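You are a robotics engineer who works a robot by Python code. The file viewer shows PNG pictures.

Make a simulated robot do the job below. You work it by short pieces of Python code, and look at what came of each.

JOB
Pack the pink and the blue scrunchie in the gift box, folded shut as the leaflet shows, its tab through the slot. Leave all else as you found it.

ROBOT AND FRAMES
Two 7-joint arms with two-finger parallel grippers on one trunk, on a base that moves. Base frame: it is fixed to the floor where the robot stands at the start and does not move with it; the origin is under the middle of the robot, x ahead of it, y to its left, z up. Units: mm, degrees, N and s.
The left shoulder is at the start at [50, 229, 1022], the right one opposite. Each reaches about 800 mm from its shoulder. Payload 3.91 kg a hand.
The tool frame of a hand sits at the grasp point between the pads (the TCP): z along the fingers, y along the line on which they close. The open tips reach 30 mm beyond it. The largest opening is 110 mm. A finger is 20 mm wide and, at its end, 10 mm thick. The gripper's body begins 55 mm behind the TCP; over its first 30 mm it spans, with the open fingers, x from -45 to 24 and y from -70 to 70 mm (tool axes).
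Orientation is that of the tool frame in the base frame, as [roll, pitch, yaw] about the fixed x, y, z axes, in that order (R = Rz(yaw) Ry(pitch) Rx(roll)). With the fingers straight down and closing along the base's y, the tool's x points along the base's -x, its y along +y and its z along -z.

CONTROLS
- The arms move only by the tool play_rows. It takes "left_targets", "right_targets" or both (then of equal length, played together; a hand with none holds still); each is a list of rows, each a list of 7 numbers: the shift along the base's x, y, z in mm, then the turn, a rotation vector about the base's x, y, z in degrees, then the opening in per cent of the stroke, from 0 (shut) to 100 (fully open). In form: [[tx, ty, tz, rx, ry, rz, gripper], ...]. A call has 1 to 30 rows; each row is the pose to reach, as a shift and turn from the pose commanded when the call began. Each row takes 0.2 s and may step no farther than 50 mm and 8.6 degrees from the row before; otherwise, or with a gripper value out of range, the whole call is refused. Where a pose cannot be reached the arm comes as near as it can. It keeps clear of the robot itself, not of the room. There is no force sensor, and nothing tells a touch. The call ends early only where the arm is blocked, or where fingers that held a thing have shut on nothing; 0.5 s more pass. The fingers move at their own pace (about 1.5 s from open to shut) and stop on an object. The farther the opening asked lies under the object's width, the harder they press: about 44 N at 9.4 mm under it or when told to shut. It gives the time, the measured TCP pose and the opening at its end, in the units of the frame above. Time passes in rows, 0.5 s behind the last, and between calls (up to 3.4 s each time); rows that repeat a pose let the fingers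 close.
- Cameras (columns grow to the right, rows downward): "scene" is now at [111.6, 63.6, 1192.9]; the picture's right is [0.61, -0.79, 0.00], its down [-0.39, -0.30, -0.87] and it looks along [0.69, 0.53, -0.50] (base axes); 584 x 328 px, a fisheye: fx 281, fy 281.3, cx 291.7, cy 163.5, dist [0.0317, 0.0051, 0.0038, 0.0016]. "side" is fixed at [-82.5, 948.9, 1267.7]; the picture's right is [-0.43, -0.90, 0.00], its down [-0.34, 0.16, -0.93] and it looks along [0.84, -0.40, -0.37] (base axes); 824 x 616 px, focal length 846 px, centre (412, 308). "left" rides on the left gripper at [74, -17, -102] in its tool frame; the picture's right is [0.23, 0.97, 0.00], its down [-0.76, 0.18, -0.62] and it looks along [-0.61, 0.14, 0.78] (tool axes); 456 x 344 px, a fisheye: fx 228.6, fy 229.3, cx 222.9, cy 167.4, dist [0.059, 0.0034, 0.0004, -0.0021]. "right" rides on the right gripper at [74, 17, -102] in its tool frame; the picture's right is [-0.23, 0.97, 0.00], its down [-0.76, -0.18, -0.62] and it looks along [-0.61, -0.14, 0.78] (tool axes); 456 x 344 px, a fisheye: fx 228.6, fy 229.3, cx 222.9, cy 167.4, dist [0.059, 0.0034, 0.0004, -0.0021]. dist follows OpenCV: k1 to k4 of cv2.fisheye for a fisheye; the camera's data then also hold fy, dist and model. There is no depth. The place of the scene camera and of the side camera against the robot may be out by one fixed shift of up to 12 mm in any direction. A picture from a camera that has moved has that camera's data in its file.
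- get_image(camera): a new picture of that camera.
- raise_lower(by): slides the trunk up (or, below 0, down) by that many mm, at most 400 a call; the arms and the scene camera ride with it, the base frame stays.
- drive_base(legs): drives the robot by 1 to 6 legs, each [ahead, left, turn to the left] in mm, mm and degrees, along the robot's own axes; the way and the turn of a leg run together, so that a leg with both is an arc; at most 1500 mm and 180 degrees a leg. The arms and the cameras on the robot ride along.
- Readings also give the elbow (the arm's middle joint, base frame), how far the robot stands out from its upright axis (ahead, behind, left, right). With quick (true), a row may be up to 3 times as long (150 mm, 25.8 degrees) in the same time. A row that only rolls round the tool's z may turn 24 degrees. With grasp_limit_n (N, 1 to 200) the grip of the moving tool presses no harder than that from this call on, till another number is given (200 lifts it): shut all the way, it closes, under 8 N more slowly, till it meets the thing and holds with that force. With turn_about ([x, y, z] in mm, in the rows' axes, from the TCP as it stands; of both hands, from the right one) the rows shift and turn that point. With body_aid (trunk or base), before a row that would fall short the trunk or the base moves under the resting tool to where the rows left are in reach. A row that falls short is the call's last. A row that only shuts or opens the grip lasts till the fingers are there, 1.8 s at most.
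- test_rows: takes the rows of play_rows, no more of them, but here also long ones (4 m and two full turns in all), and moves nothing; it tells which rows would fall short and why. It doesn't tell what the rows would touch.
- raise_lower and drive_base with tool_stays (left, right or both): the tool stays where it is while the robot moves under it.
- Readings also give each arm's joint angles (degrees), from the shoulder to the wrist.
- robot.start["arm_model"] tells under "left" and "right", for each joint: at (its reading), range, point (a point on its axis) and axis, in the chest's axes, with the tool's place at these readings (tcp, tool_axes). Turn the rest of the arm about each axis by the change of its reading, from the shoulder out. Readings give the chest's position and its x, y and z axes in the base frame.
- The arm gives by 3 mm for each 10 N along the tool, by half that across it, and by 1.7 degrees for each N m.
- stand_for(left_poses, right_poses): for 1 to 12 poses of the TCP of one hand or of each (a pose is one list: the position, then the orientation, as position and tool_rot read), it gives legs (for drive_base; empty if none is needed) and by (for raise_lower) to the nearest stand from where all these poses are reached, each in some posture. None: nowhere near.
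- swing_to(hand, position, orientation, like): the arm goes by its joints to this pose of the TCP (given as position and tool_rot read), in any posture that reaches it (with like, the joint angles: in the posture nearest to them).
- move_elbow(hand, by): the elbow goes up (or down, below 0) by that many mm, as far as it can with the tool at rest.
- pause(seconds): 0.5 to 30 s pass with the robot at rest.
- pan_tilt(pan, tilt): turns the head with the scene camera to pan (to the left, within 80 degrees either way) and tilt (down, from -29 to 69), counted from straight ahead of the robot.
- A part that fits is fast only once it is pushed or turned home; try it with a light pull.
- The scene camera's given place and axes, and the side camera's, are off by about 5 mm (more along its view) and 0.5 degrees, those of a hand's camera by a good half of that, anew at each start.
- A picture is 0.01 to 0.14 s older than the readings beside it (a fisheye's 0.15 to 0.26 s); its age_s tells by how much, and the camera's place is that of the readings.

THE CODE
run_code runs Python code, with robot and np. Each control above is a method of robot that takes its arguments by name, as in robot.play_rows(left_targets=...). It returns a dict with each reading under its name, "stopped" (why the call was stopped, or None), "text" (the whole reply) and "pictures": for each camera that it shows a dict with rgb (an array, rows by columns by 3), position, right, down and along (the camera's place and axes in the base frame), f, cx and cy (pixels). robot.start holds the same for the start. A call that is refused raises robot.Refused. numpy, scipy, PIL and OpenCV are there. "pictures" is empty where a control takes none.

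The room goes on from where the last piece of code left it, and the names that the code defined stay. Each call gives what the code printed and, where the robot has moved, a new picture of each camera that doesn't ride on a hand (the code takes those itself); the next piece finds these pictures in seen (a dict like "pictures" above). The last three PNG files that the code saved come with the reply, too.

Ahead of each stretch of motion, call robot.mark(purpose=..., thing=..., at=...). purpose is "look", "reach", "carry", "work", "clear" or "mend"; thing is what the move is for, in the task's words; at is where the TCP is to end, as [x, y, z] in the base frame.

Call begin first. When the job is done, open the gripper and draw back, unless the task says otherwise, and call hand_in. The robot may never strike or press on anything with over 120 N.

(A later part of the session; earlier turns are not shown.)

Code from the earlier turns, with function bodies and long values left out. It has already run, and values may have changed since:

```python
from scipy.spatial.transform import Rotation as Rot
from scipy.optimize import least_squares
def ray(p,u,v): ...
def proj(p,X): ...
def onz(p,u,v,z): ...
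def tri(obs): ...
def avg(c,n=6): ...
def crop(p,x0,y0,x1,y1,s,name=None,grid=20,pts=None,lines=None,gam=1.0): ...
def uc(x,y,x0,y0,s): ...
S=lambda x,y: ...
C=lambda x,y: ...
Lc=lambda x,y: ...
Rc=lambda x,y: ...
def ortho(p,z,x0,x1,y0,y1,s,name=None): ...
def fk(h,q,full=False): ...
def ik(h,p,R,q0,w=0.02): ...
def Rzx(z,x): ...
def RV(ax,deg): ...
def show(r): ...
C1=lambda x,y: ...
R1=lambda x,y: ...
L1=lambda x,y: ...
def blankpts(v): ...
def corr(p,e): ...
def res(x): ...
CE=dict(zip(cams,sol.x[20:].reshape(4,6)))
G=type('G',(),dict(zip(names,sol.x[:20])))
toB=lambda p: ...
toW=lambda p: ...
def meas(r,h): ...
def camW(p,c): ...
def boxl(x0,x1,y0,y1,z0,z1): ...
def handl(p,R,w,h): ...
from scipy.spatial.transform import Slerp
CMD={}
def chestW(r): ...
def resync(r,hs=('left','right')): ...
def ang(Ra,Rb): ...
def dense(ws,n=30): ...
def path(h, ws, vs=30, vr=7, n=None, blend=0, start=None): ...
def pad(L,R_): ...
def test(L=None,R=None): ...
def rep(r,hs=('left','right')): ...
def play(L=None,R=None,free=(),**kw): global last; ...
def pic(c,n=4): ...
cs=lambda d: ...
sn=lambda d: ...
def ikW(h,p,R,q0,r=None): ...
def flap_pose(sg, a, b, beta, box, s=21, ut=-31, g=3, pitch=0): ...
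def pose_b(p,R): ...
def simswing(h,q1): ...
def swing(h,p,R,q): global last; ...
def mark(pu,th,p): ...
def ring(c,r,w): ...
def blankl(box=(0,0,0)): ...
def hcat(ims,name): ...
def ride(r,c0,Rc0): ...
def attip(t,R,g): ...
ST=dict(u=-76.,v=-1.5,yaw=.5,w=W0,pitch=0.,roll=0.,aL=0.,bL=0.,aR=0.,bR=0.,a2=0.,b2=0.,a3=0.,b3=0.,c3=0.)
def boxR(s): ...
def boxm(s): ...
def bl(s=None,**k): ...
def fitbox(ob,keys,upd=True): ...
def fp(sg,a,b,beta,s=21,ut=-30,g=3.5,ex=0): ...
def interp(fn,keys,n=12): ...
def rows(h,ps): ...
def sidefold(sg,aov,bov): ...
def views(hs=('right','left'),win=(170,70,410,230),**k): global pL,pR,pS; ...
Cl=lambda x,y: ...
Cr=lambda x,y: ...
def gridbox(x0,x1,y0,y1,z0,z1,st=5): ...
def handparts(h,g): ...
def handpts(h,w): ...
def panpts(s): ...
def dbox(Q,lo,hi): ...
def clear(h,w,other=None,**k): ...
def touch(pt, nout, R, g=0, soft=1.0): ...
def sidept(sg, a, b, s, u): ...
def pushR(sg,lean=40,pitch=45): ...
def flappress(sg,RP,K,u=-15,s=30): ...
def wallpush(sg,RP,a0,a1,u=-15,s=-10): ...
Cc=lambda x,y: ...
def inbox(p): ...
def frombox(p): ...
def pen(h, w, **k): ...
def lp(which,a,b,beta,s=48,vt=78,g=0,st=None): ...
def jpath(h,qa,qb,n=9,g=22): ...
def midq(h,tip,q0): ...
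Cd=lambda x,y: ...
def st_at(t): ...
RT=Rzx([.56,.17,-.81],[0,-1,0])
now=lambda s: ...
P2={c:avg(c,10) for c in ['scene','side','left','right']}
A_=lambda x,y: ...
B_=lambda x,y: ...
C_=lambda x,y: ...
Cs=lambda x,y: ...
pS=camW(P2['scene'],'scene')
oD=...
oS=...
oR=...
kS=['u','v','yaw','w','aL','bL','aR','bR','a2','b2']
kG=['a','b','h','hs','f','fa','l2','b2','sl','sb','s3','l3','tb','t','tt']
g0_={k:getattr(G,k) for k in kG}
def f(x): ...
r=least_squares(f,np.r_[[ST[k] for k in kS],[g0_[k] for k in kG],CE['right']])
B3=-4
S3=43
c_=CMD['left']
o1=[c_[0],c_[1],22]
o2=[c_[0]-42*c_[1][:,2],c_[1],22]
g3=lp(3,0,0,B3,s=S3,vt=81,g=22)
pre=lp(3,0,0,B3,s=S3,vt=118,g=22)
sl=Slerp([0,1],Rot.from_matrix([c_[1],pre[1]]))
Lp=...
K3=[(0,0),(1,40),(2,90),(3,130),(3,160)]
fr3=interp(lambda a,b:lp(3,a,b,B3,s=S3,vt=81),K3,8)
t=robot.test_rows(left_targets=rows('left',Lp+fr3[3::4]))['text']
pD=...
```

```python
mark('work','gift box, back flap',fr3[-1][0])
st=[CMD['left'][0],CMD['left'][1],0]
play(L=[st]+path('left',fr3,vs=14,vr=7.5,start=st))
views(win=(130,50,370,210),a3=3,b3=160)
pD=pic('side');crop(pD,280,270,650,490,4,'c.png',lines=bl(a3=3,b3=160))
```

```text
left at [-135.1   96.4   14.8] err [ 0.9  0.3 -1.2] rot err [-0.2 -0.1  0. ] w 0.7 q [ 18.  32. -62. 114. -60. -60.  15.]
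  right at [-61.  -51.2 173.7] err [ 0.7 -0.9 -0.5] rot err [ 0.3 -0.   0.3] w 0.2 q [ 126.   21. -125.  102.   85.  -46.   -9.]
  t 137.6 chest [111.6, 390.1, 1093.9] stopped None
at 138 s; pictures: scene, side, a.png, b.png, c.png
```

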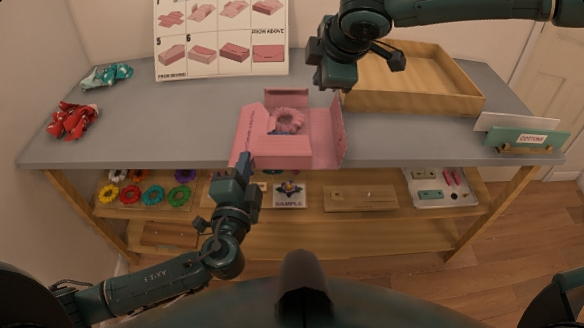

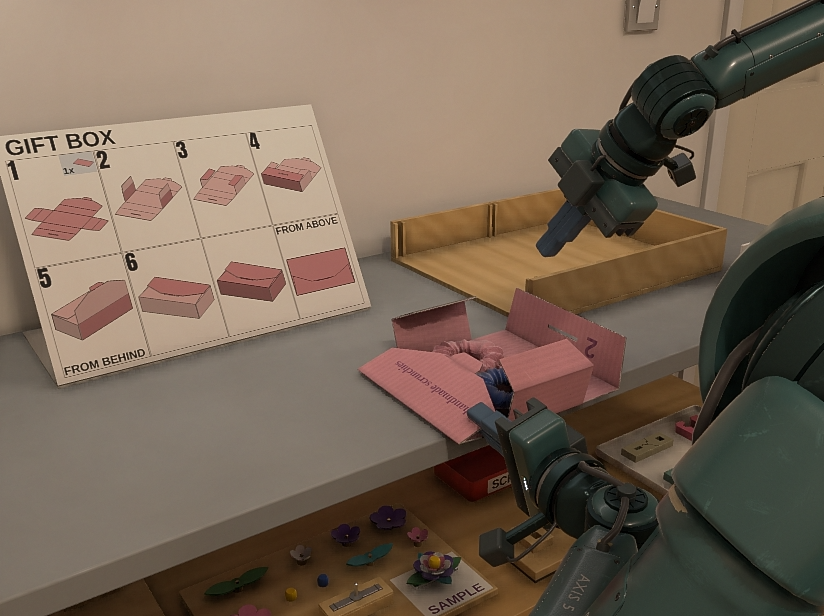

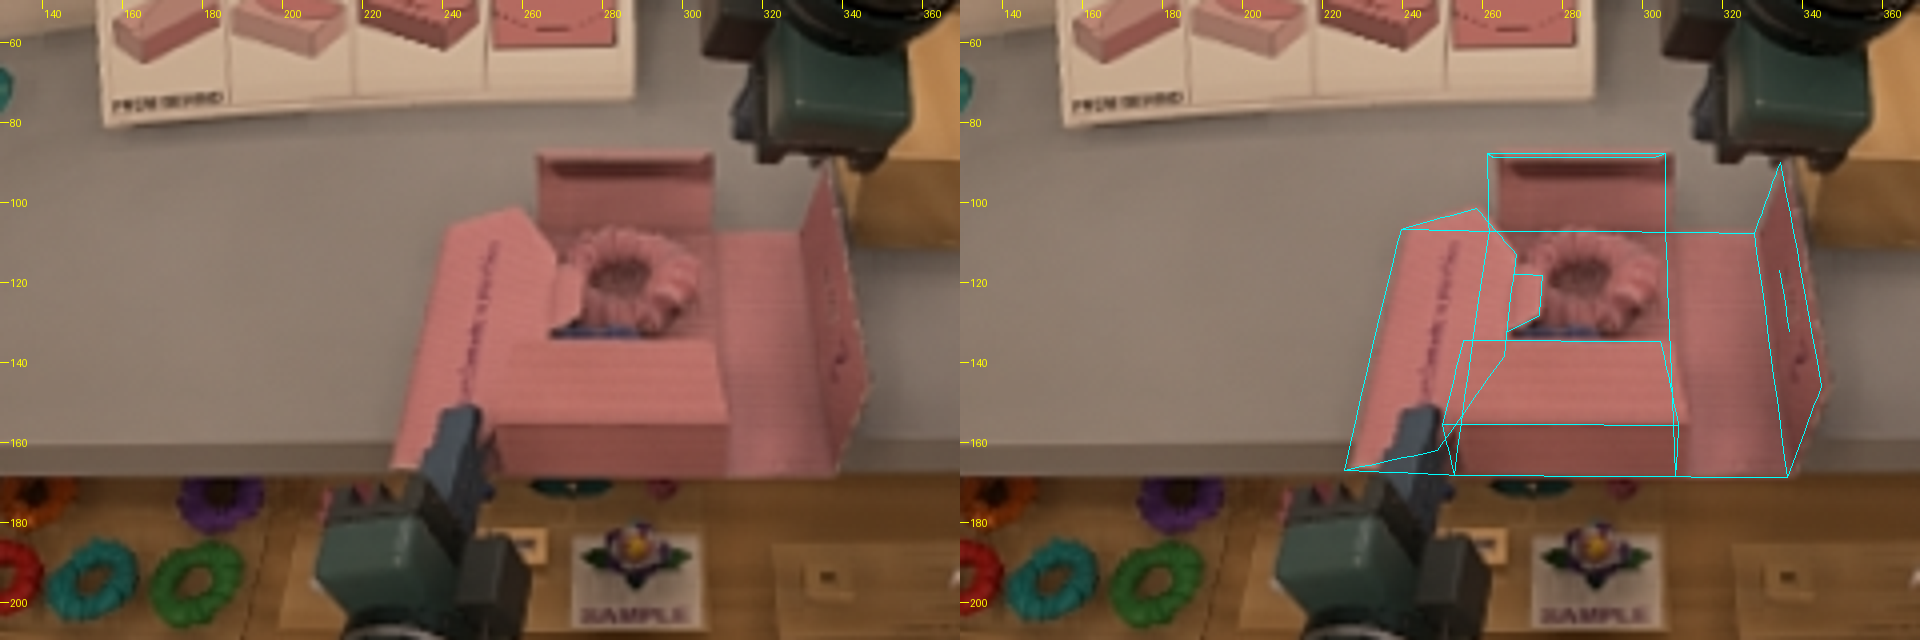

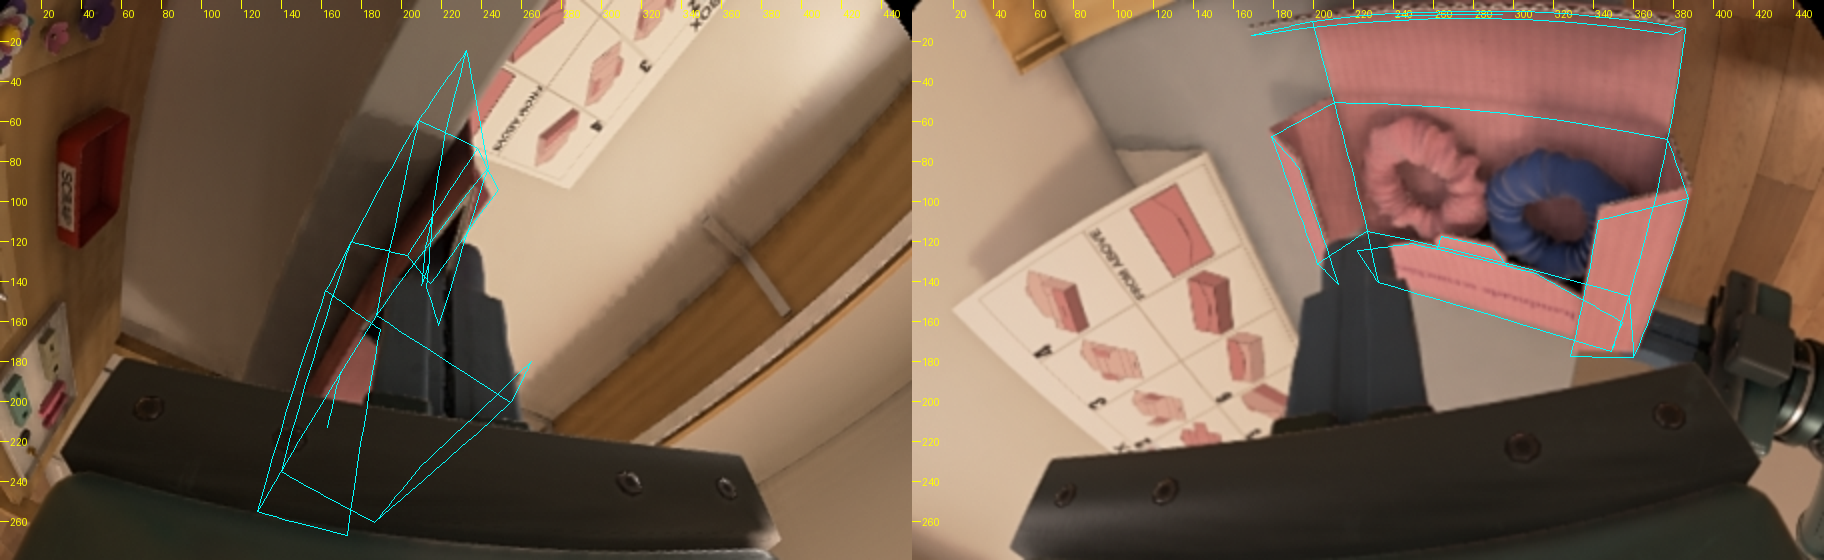

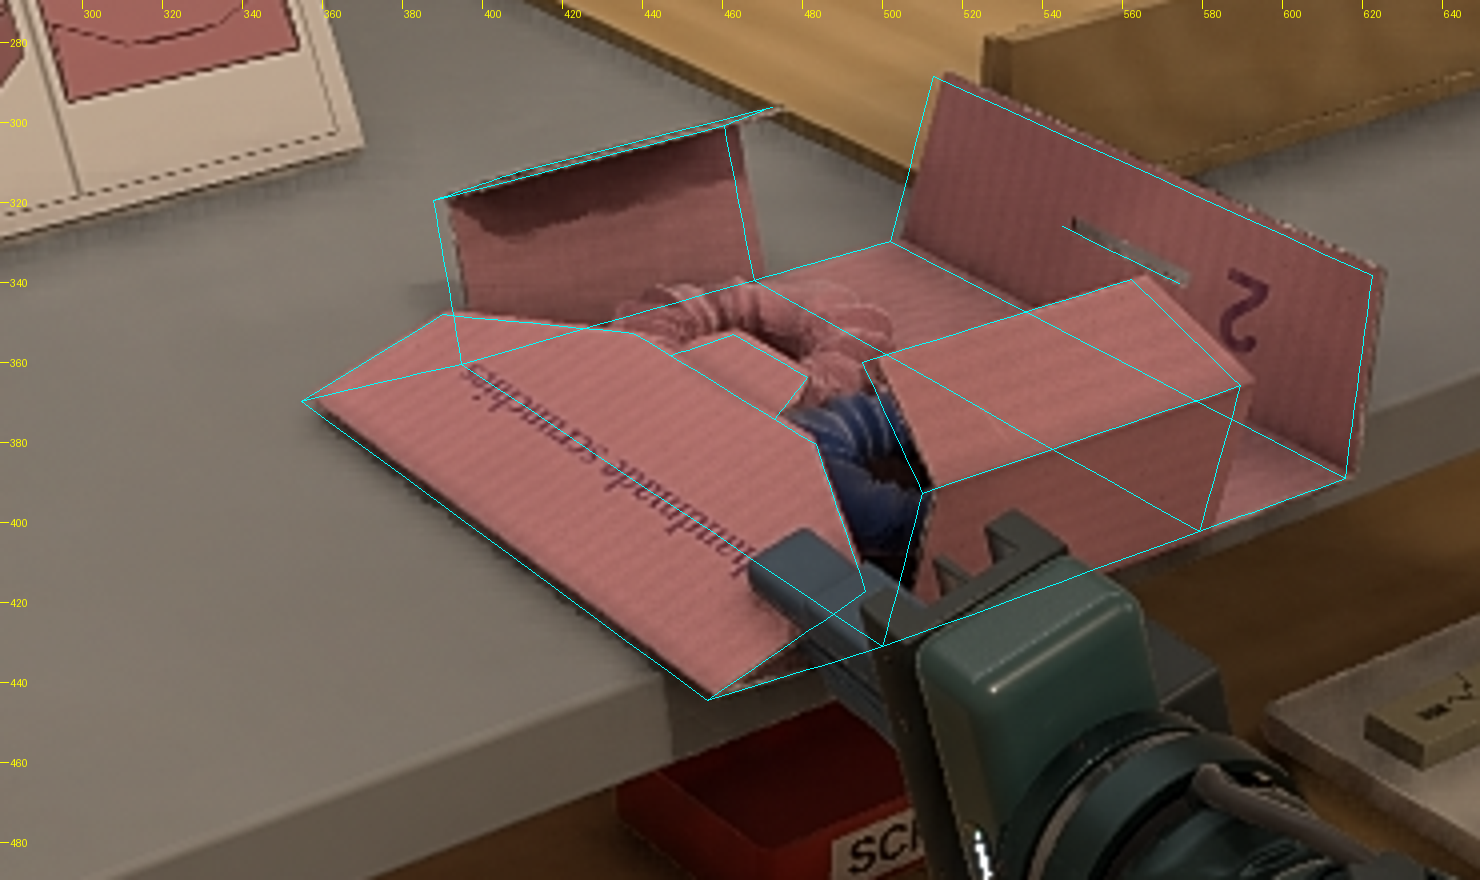

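```python
un=interp(lambda a,b:lp(3,a,b,B3,s=S3,vt=81),[(3,160),(2,120),(-1,86)],8)
Lp=path('left',un,vs=14,vr=7.5)
ST.update(v=ST['v']-2.2,a3=1,b3=84)
ylow=-np.sign(RT[2,1]);Kt=np.array([-10,9.5*ylow,30])
def tabpose(n,s,R=None):
    R=RT if R is None else R
    B=boxm(ST);T=(B['tabL']+B['tabR'])/2;ph=ST['a3']+ST['b3'];Rb=boxR(ST)
    return [T+Rb@(np.array([-sn(ph),0,cs(ph)])*n+np.array([cs(ph),0,sn(ph)])*s+[0,3,0])-R@Kt,R,0]
t0=tabpose(-31,8)
Rp=path('right',[tabpose(-15,42),t0],vs=22,blend=14,n=len(Lp)+3)
for i,r_ in enumerate(Rp):
    if i>5: print(clear('right',r_,other=Lp[min(i,len(Lp)-1)]))
tp=[tabpose(6,6),tabpose(6,-19)]
for r_ in tp: print(clear('right',r_,other=Lp[-1],c3=160))
t=robot.test_rows(right_targets=rows('right',Rp+tp))['text'];print(t)
if 'every row' in t:
    mark('reach','gift box, tab',t0[0])
    play(Lp,Rp,free=['right'])
    views(win=(130,30,370,190))
    pD=pic('side');crop(pD,280,250,650,470,4,'c.png',lines=bl())
```

```text
fing-tab 78; body-fL 101; wrist-fL 160; cam-fL 136; table 131; tray 212; leaflet 265; hands 115
fing-tab 62; body-fL 99; wrist-fL 158; cam-fL 133; table 129; tray 225; leaflet 262; hands 110
fing-tab 48; body-fL 97; wrist-fL 156; cam-fL 131; table 128; tray 238; leaflet 260; hands 107
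fing-tab 34; body-fL 95; wrist-fL 154; cam-fL 129; table 126; tray 250; leaflet 258; hands 105
fing-tab 26; body-fL 95; wrist-tab 151; cam-fL 127; table 124; tray 257; leaflet 256; hands 105
fing-tab 20; body-l3b 93; wrist-tab 145; cam-fL 124; table 121; tray 263; leaflet 254; hands 104
fing-tab 7; body-l3b 80; wrist-tab 132; cam-fL 111; table 108; tray 263; leaflet 253; hands 94
fing-tab 6; body-l3b 66; wrist-l3b 120; cam-fL 97; table 93; tray 259; leaflet 253; hands 78
fing-tab 7; body-l3b 59; wrist-l3b 113; cam-fL 90; table 86; tray 258; leaflet 253; hands 71
fing-l3b 8; body-fL 59; wrist-fL 116; cam-fL 91; table 87; tray 234; leaflet 253; hands 78
fing-tab 1; body-fL 36; wrist-fL 92; cam-fL 66; table 63; tray 222; leaflet 253; hands 53
every row is in reach
  left at [-133.4  138.9   41. ] err [2.5 0.1 0.1] rot err [-0.2  0.1 -0.2] w 0.7 q [  5.  30. -45. 119. -63. -51.  87.]
  right at [-35.4 155.  118.8] err [ 0.4 -1.3  1.2] rot err [0.2 0.2 0.3] w 0.2 q [ 108.  -14. -117.   62.   87.  -53.   -9.]
  t 141.1 chest [111.7, 390.1, 1093.8] stopped None
at 141 s; pictures: scene, side, a.png, b.png, c.png
```

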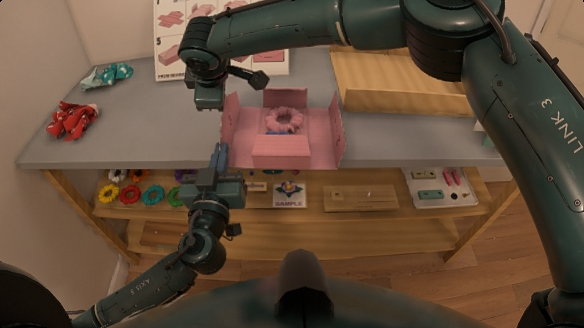

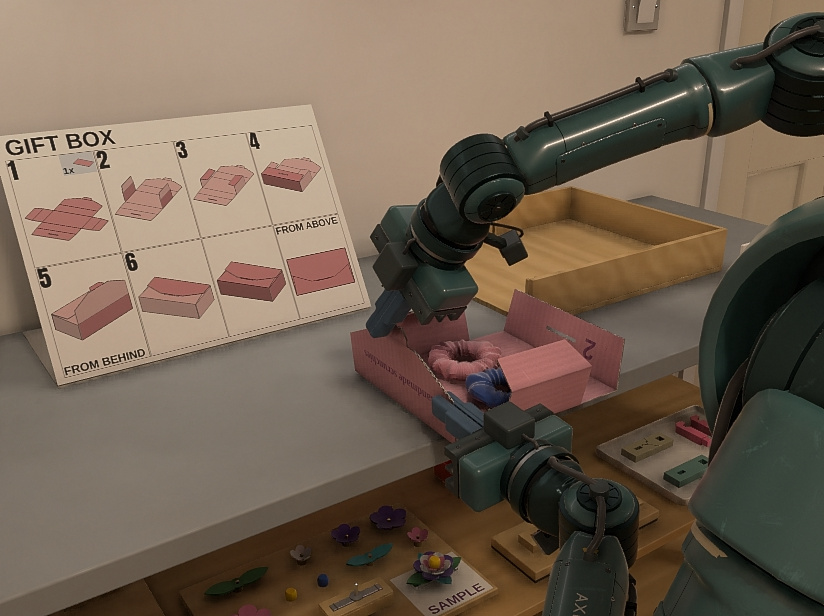

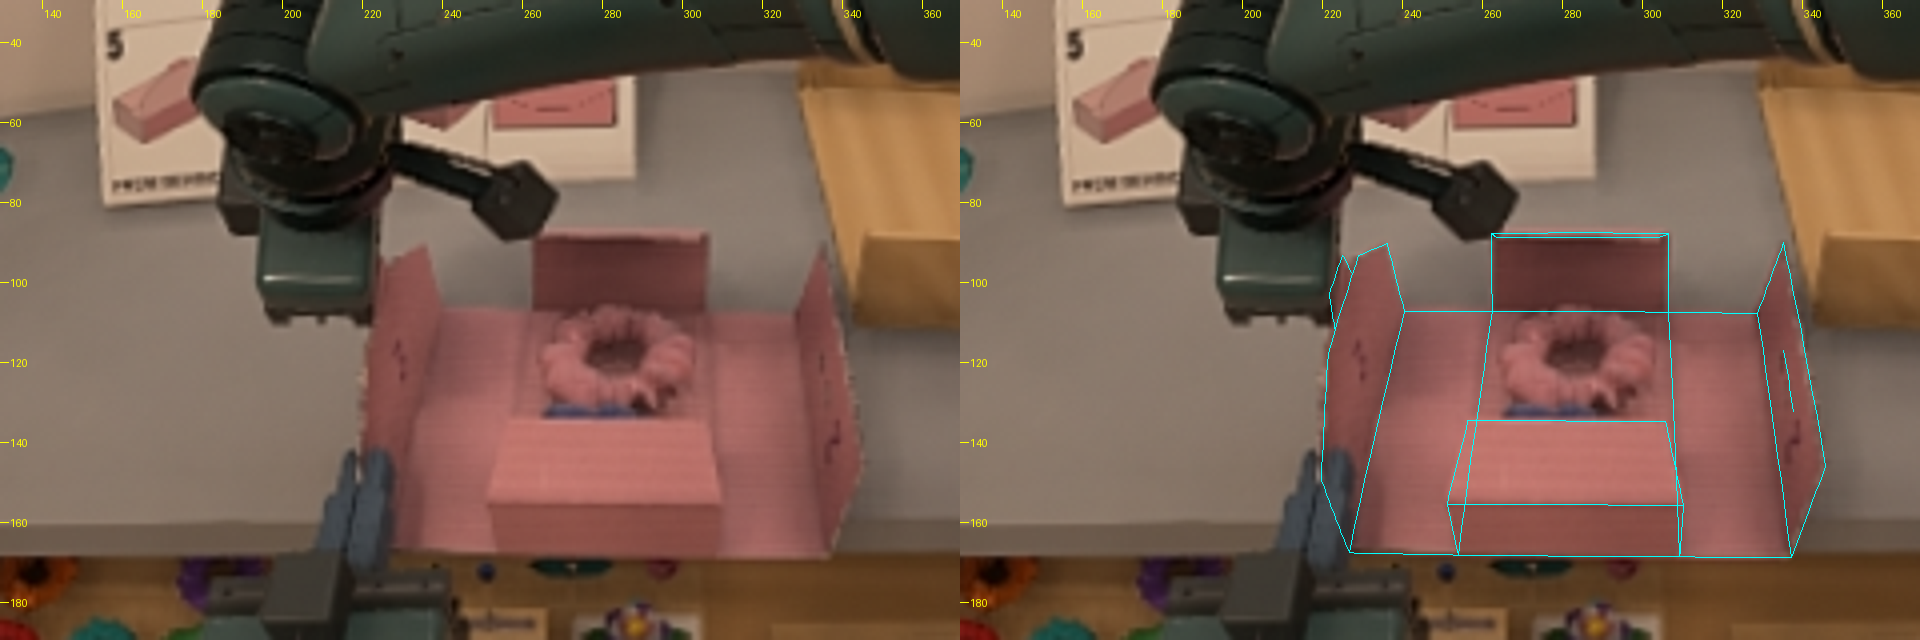

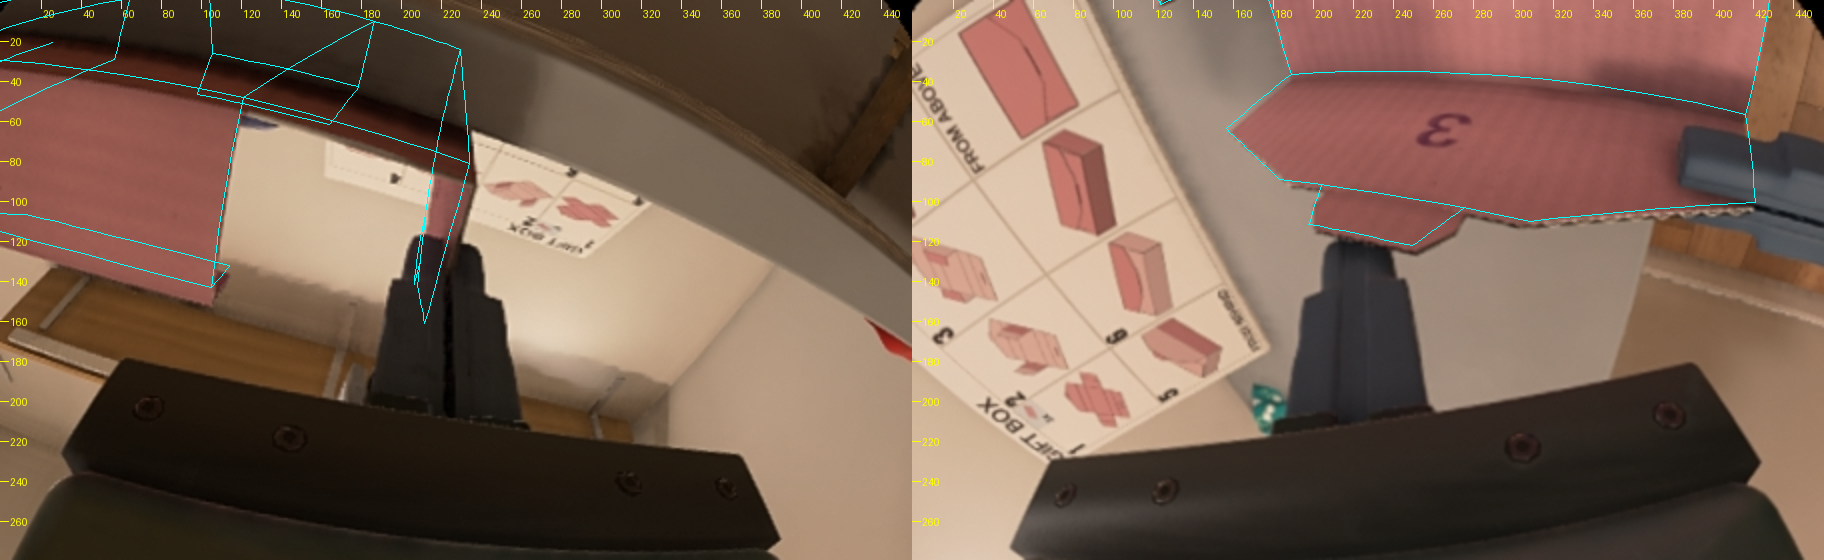

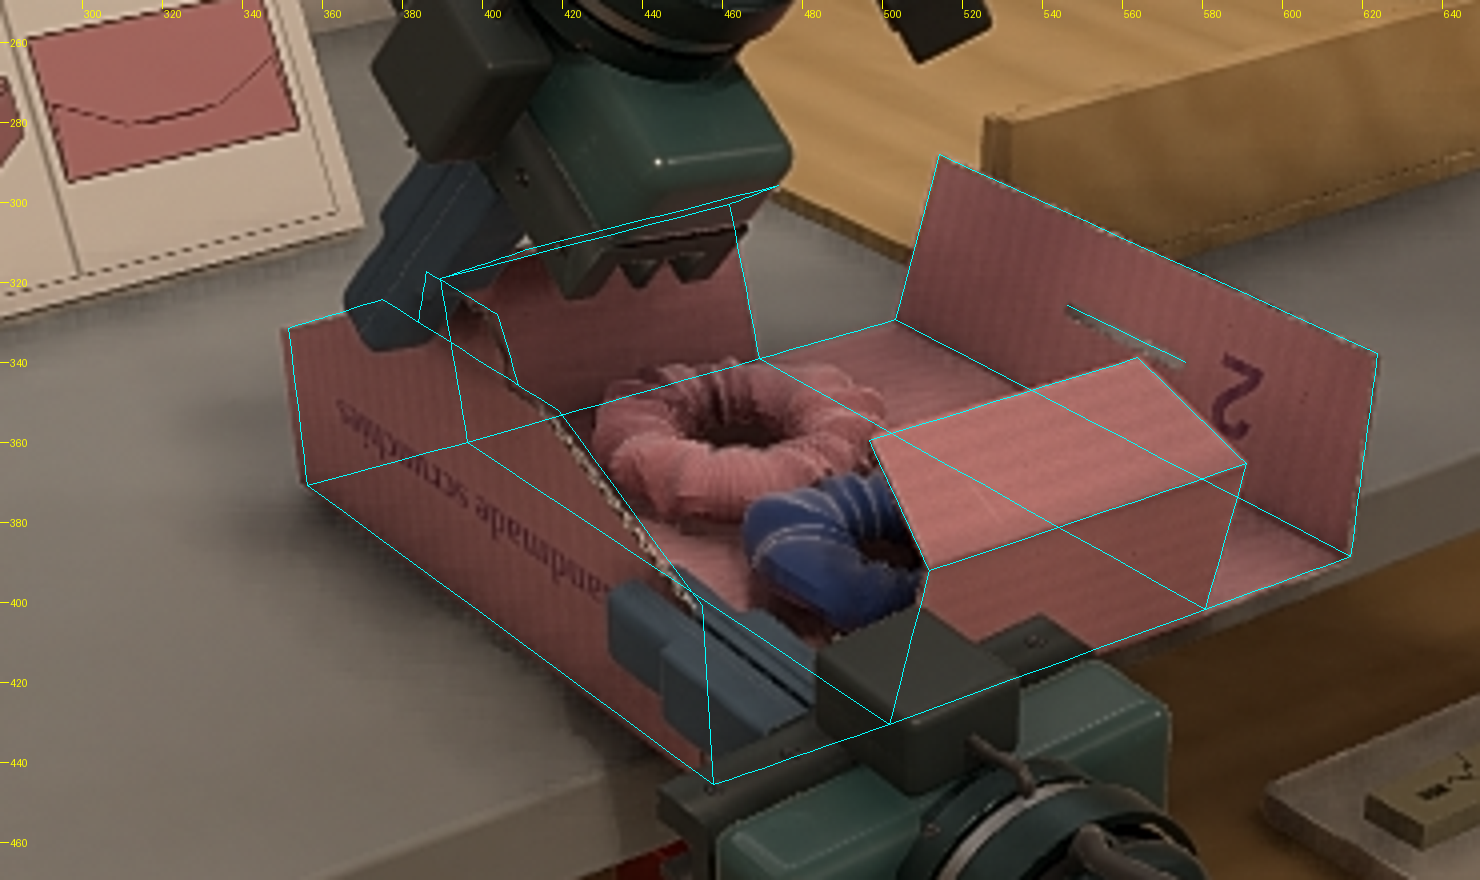

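```python
tp=[tabpose(3.5,5.5),tabpose(3.5,-19)]
mark('work','gift box, tab',tp[-1][0])
play(R=path('right',tp,vs=9,blend=2))
views(win=(130,30,370,190),c3=160)
pD=pic('side');hcat([crop(pD,340,270,470,400,7),crop(pR,170,60,300,190,7)],'c.png')
```

```text
!! clock: 142.9
left_position: [554.2, 593.8, 858.3]
left_tool_rot: [-51.1, 84.1, -45.1]
left_width: 0.7
left_joint angles: [5.0, 30.9, -45.3, 118.2, -62.9, -49.6, 87.4]
left_elbow: [143.1, 775.6, 822.1]
right_position: [654.5, 598.4, 928.1]
right_tool_rot: [-143.8, 9.3, -75.3]
right_width: 0.2
right_joint angles: [108.2, -8.0, -118.5, 71.4, 81.2, -49.3, -3.7]
right_elbow: [474.7, 271.7, 1178.3]
right joints allow a turn about the tool's z of: [180.0, -160.0]
trunk travel left (down, up): [-313.0, 190.0]
robot x, y, heading: [110.3, 390.9, 8.4]
stands out: [593.0, 295.0, 447.0, 295.0]
chest position: [110.7, 389.8, 1094.0]
chest axes: [[0.9893, 0.1462, 0.0013], [-0.1462, 0.9893, 0.0002], [-0.0012, -0.0004, 1.0]]
head pan, tilt: [0.1, 48.0]
  left at [-136.3  135.4   36.8] err [-0.5 -3.4 -4.1] rot err [ 0.4  0.3 -2. ] w 0.7 q [  5.  31. -45. 118. -63. -50.  87.]
  right at [-36.4 125.8 106.6] err [-0.4  6.2 12.9] rot err [ 1.4 -1.   0.8] w 0.2 q [ 108.   -8. -118.   71.   81.  -49.   -4.]
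  t 142.9 chest [110.7, 389.8, 1094.0] stopped None
Traceback (most recent call last):
  File "code61", line 4, in <module>
    play(R=path('right',tp,vs=9,blend=2))
    ~~~~^^^^^^^^^^^^^^^^^^^^^^^^^^^^^^^^^
  File "code10", line 57, in play
    print('!!',r['text']);rep(r);raise RuntimeError('stopped')
                                 ^^^^^^^^^^^^^^^^^^^^^^^^^^^^^
RuntimeError: stopped
at 143 s; pictures: scene, side
```

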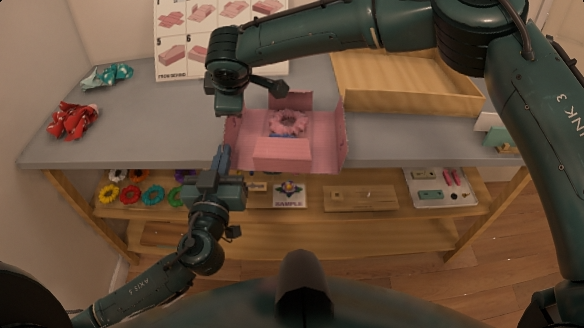

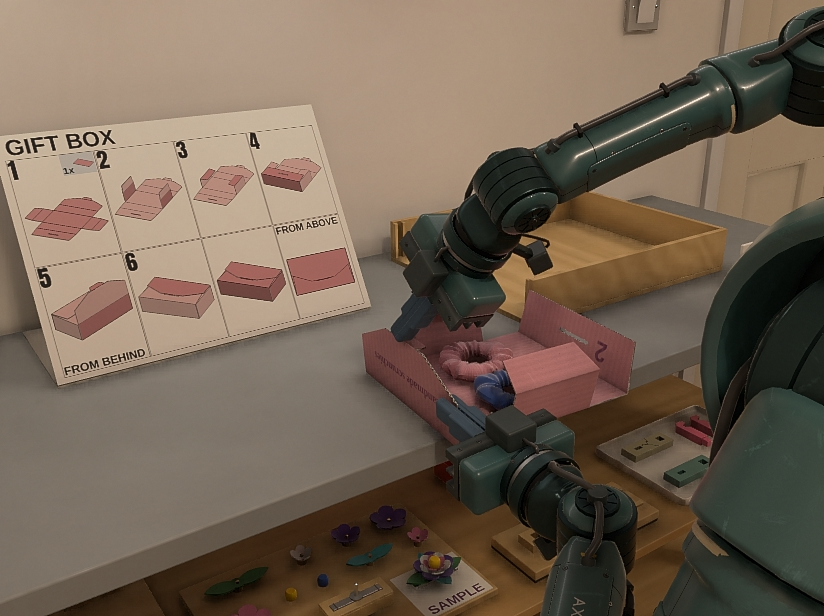

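```python
pD=pic('side');pR=pic('right');pS=pic('scene')
hcat([crop(pD,350,280,480,410,7),crop(pR,170,50,300,180,7)],'a.png')
mark('mend','gift box, tab',CMD['right'][0]+[0,0,17])
c_=CMD['right']
play(R=path('right',[[c_[0]+[0,1,17],c_[1],0]],vs=9))
pD=pic('side');pR=pic('right');pS=pic('scene')
hcat([crop(pD,350,280,480,410,7),crop(pR,170,50,300,180,7)],'b.png')
hcat([crop(pD,330,250,650,470,3,lines=bl(c3=90)),crop(pS,170,30,370,190,4,lines=bl(c3=90))],'c.png')
```

```text
left at [-134.4  139.8   41. ] err [1.5 1.  0.1] rot err [-0.   0.3 -0.5] w 0.7 q [  5.  30. -45. 119. -62. -51.  86.]
  right at [-36.  120.1 112.4] err [-0.  -0.4  1.7] rot err [ 0.4 -0.   0.2] w 0.2 q [ 109.   -8. -119.   71.   84.  -50.   -6.]
  t 146.4 chest [111.6, 390.0, 1093.7] stopped None
at 146 s; pictures: scene, side, a.png, b.png, c.png
```

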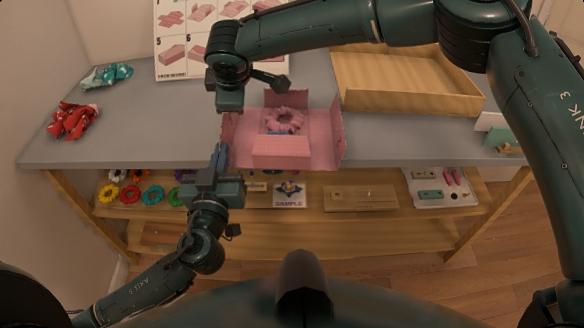

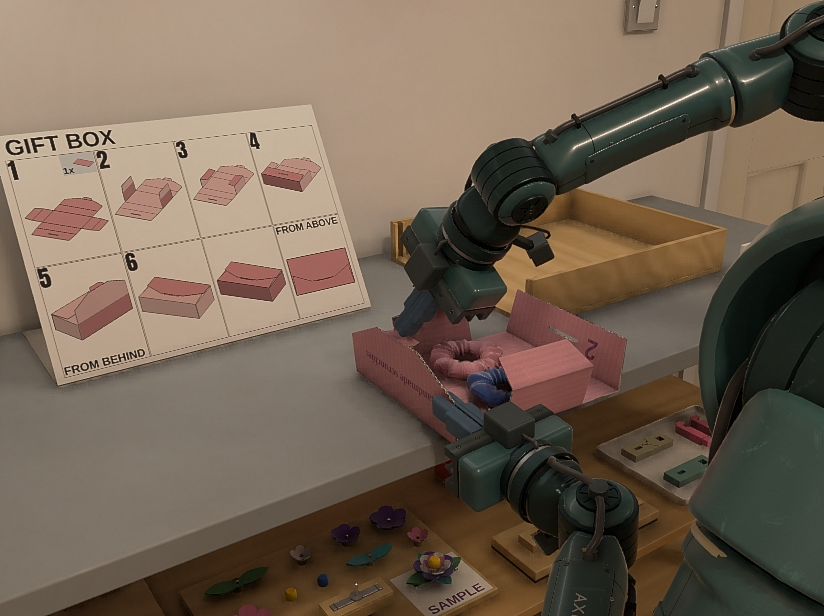

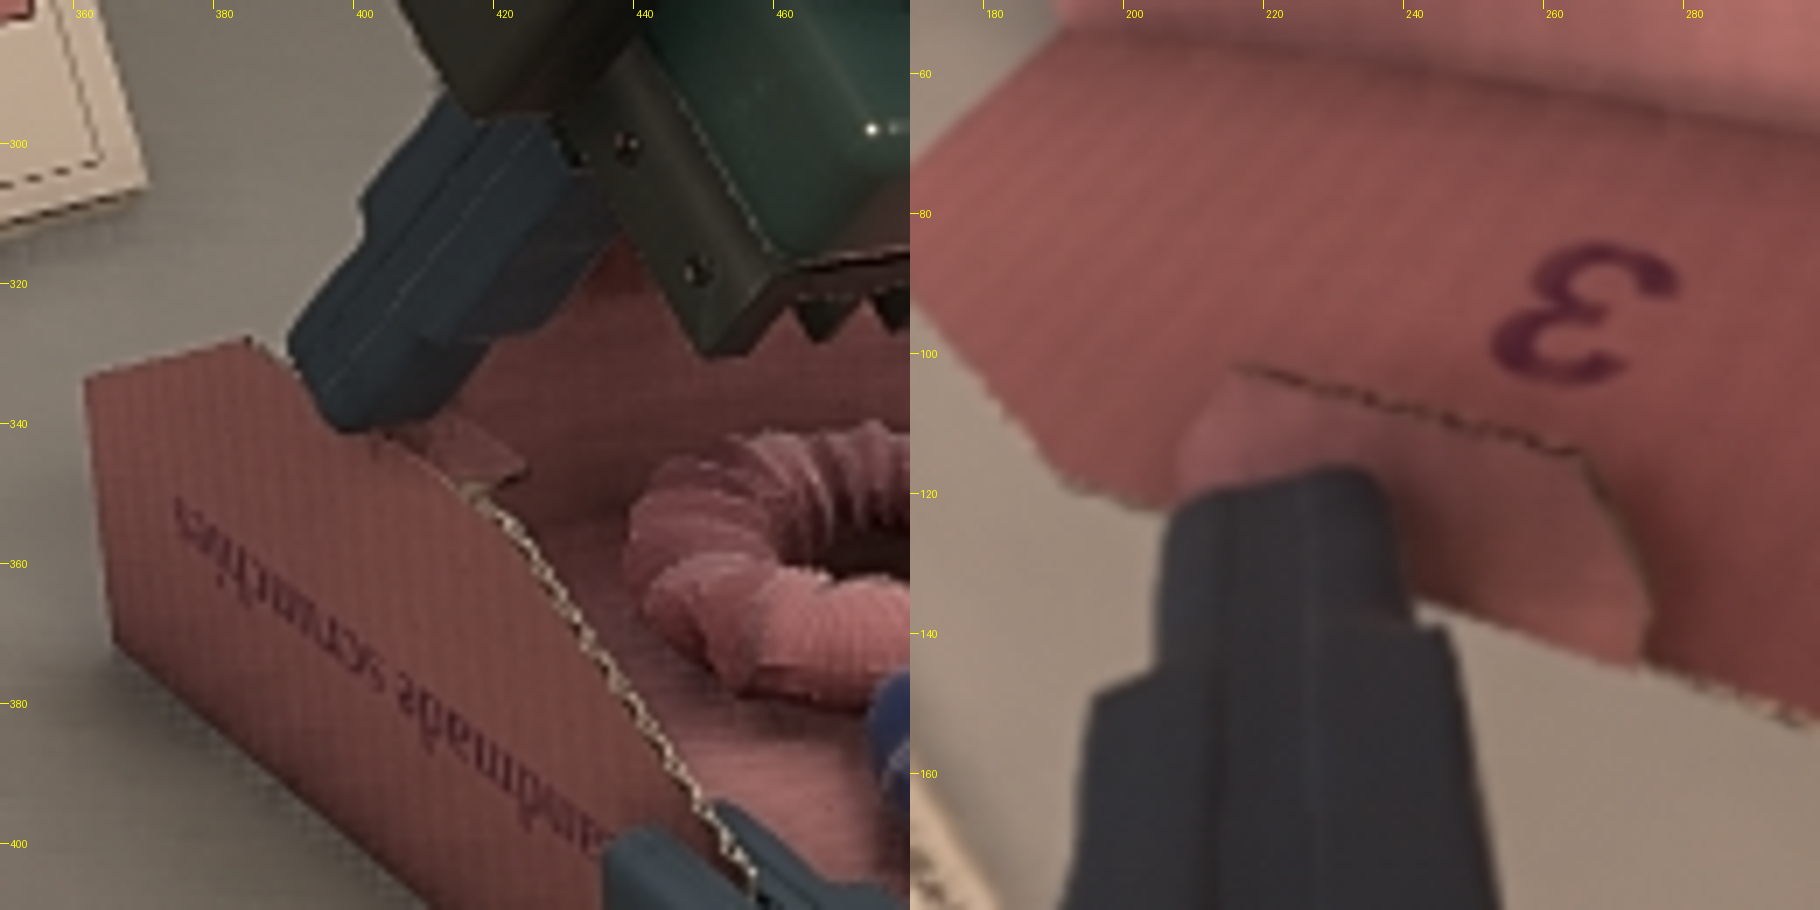

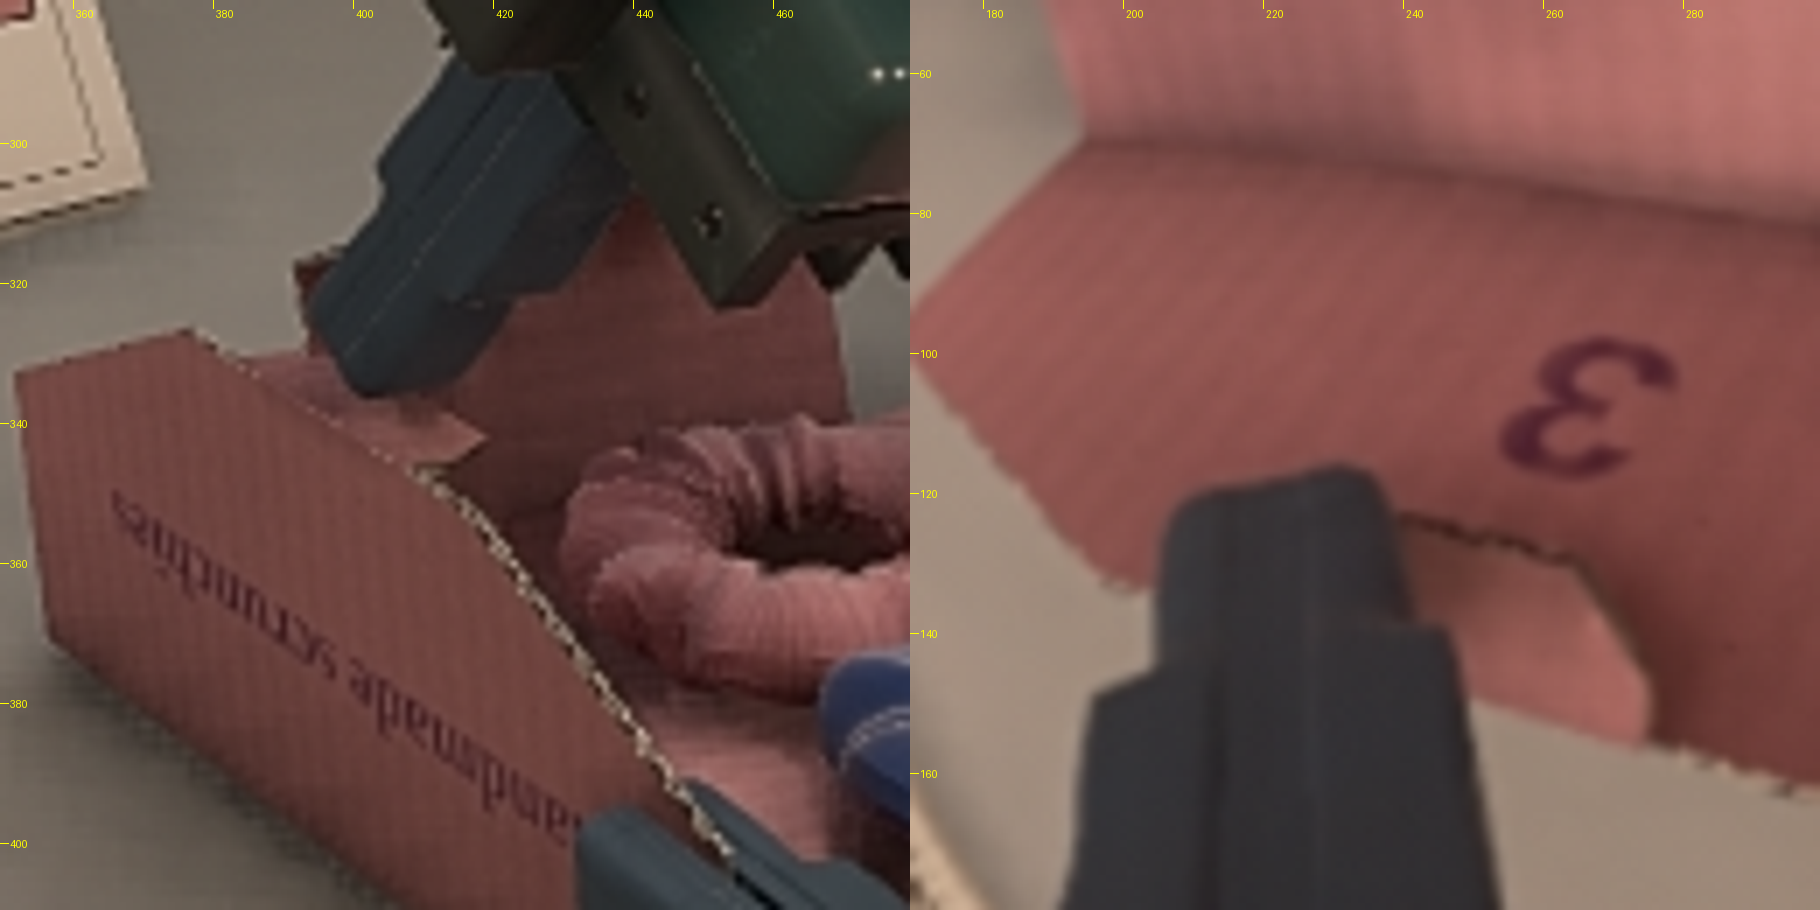

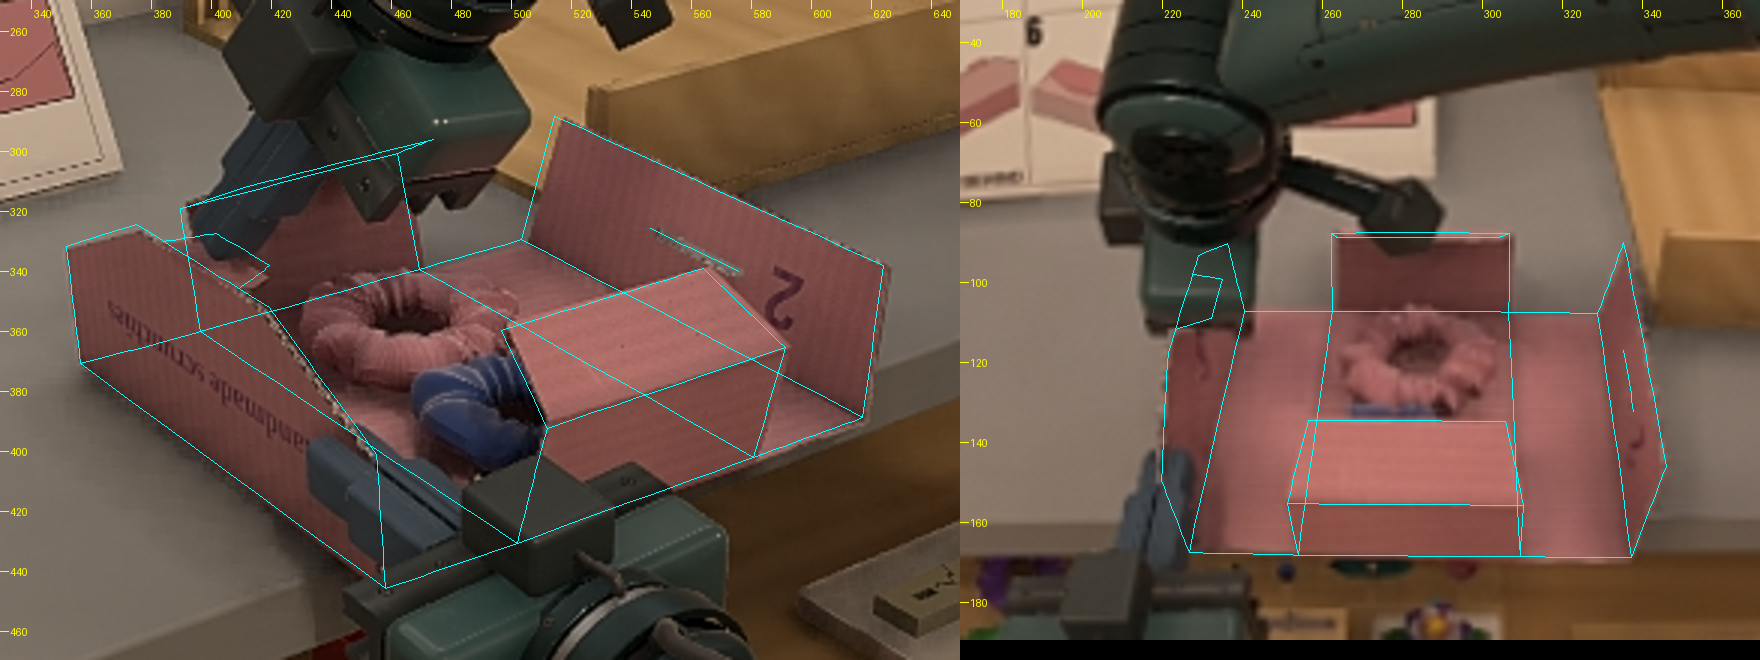

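```python
c_=CMD['right'];mark('work','gift box, tab',c_[0]+[0,0,-17])
r=play(R=path('right',[[c_[0]+[0,-1.5,-8],c_[1],0]],vs=5))
e=meas(r,'right')[0]-CMD['right'][0]
if e[2]<4:
    c_=CMD['right'];r=play(R=path('right',[[c_[0]+[0,1.5,-9],c_[1],0]],vs=5))
pD=pic('side');pR=pic('right');pS=pic('scene')
hcat([crop(pD,350,280,480,410,7),crop(pR,170,70,310,200,7,lines=bl(c3=155))],'b.png')
```

```text
left at [-134.3  140.2   40.5] err [ 1.5  1.4 -0.4] rot err [-0.1  0.5 -0.2] w 0.7 q [  5.  30. -45. 119. -62. -51.  86.]
  right at [-36.4 119.6 103.7] err [-0.5  0.5  1. ] rot err [ 0.4 -0.   0.2] w 0.2 q [ 109.   -8. -119.   72.   83.  -50.   -5.]
  t 147.3 chest [111.7, 390.1, 1093.8] stopped None
  left at [-133.8  139.6   41.1] err [2.1 0.8 0.2] rot err [-0.2  0.2 -0.1] w 0.7 q [  5.  30. -45. 119. -63. -52.  86.]
  right at [-35.3 118.4  94.4] err [ 0.7 -2.1  0.7] rot err [-0.   0.   0.1] w 0.2 q [ 108.   -8. -120.   71.   82.  -50.   -4.]
  t 148.3 chest [111.7, 390.1, 1093.8] stopped None
at 148 s; pictures: scene, side, b.png
```

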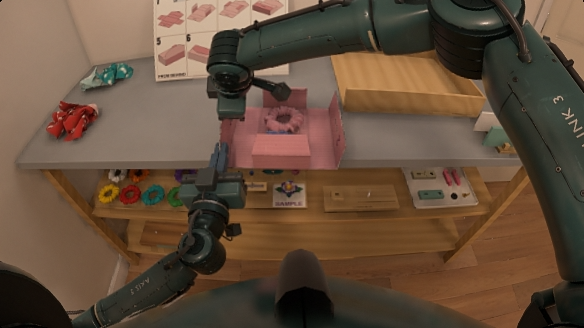

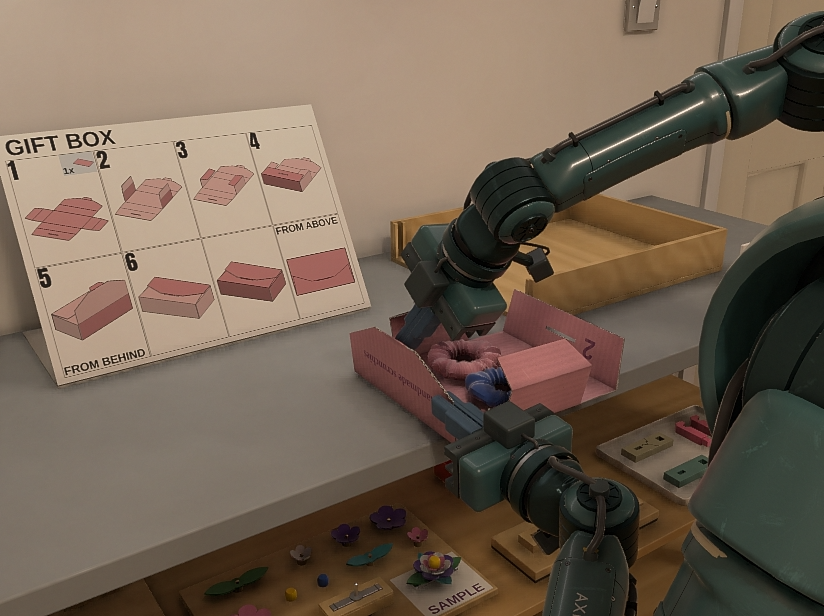

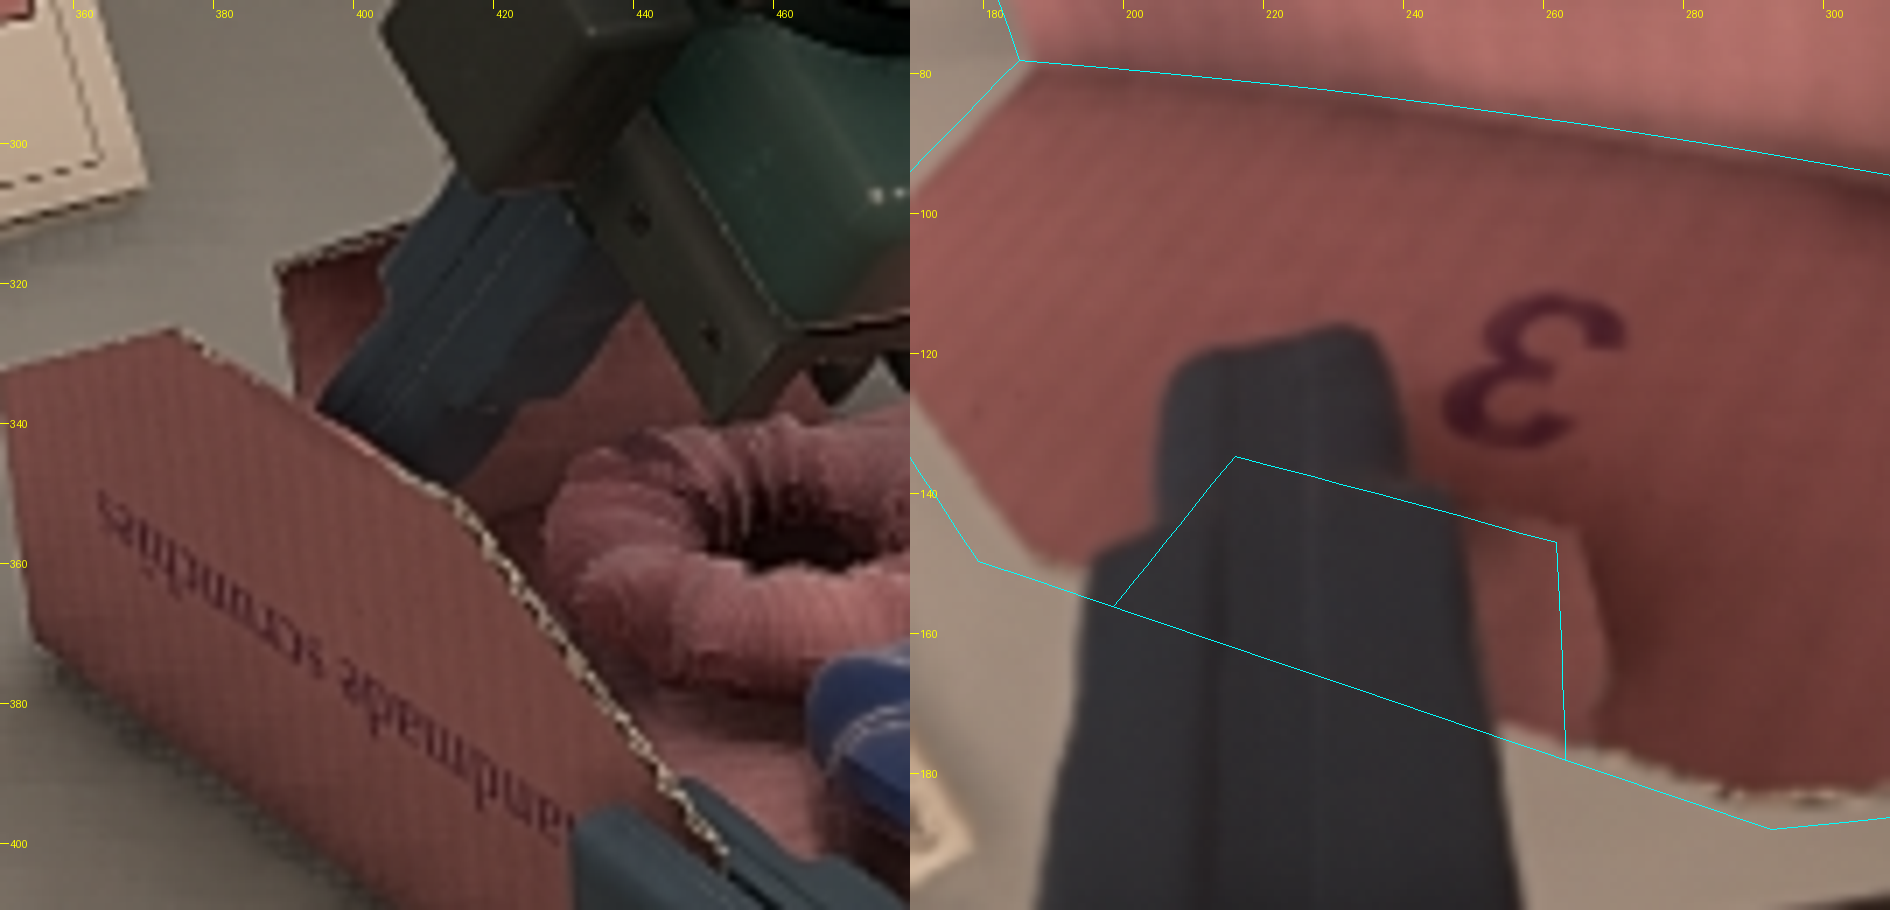

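```python
c_=CMD['right']
play(R=path('right',[[c_[0]+[0,7.5,-1],c_[1],0]],vs=5))
a=crop(pic('side'),350,280,480,410,5)
c_=CMD['right'];e_=[c_[0]+[-10,-55,35],c_[1],10]
mark('clear','gift box, tab',e_[0])
play(R=path('right',[[c_[0]+[0,-22,10],c_[1],0],e_],vs=16,blend=5),free=['right'])
pD=pic('side',8);pR=pic('right');pS=pic('scene')
hcat([a,crop(pD,350,280,480,410,8,lines=bl(c3=80))],'a.png')
hcat([crop(pR,130,40,430,250,3,lines=bl(c3=80)),crop(pS,170,30,370,190,4,lines=bl(c3=80))],'b.png')
```

```text
left at [-134.8  141.2   40.4] err [ 1.1  2.4 -0.5] rot err [-0.3  0.2  0.7] w 0.7 q [  5.  30. -45. 119. -63. -52.  86.]
  right at [-33.8 128.2  92.6] err [ 2.2  0.1 -0.1] rot err [-0.1  0.   0. ] w 0.2 q [ 107.  -10. -119.   69.   83.  -50.   -5.]
  t 149.2 chest [111.7, 390.1, 1093.8] stopped None
  left at [-135.5  139.8   40.4] err [ 0.4  1.  -0.5] rot err [-0.3  0.  -0. ] w 0.7 q [  5.  30. -45. 119. -63. -51.  87.]
  right at [-46.4  72.3 129.1] err [-0.5 -0.7  1.4] rot err [ 0.1 -0.   0.2] w 8.7 q [ 114.    1. -119.   83.   82.  -50.   -3.]
  t 150.9 chest [111.7, 390.1, 1093.7] stopped None
at 151 s; pictures: scene, side, a.png, b.png
```

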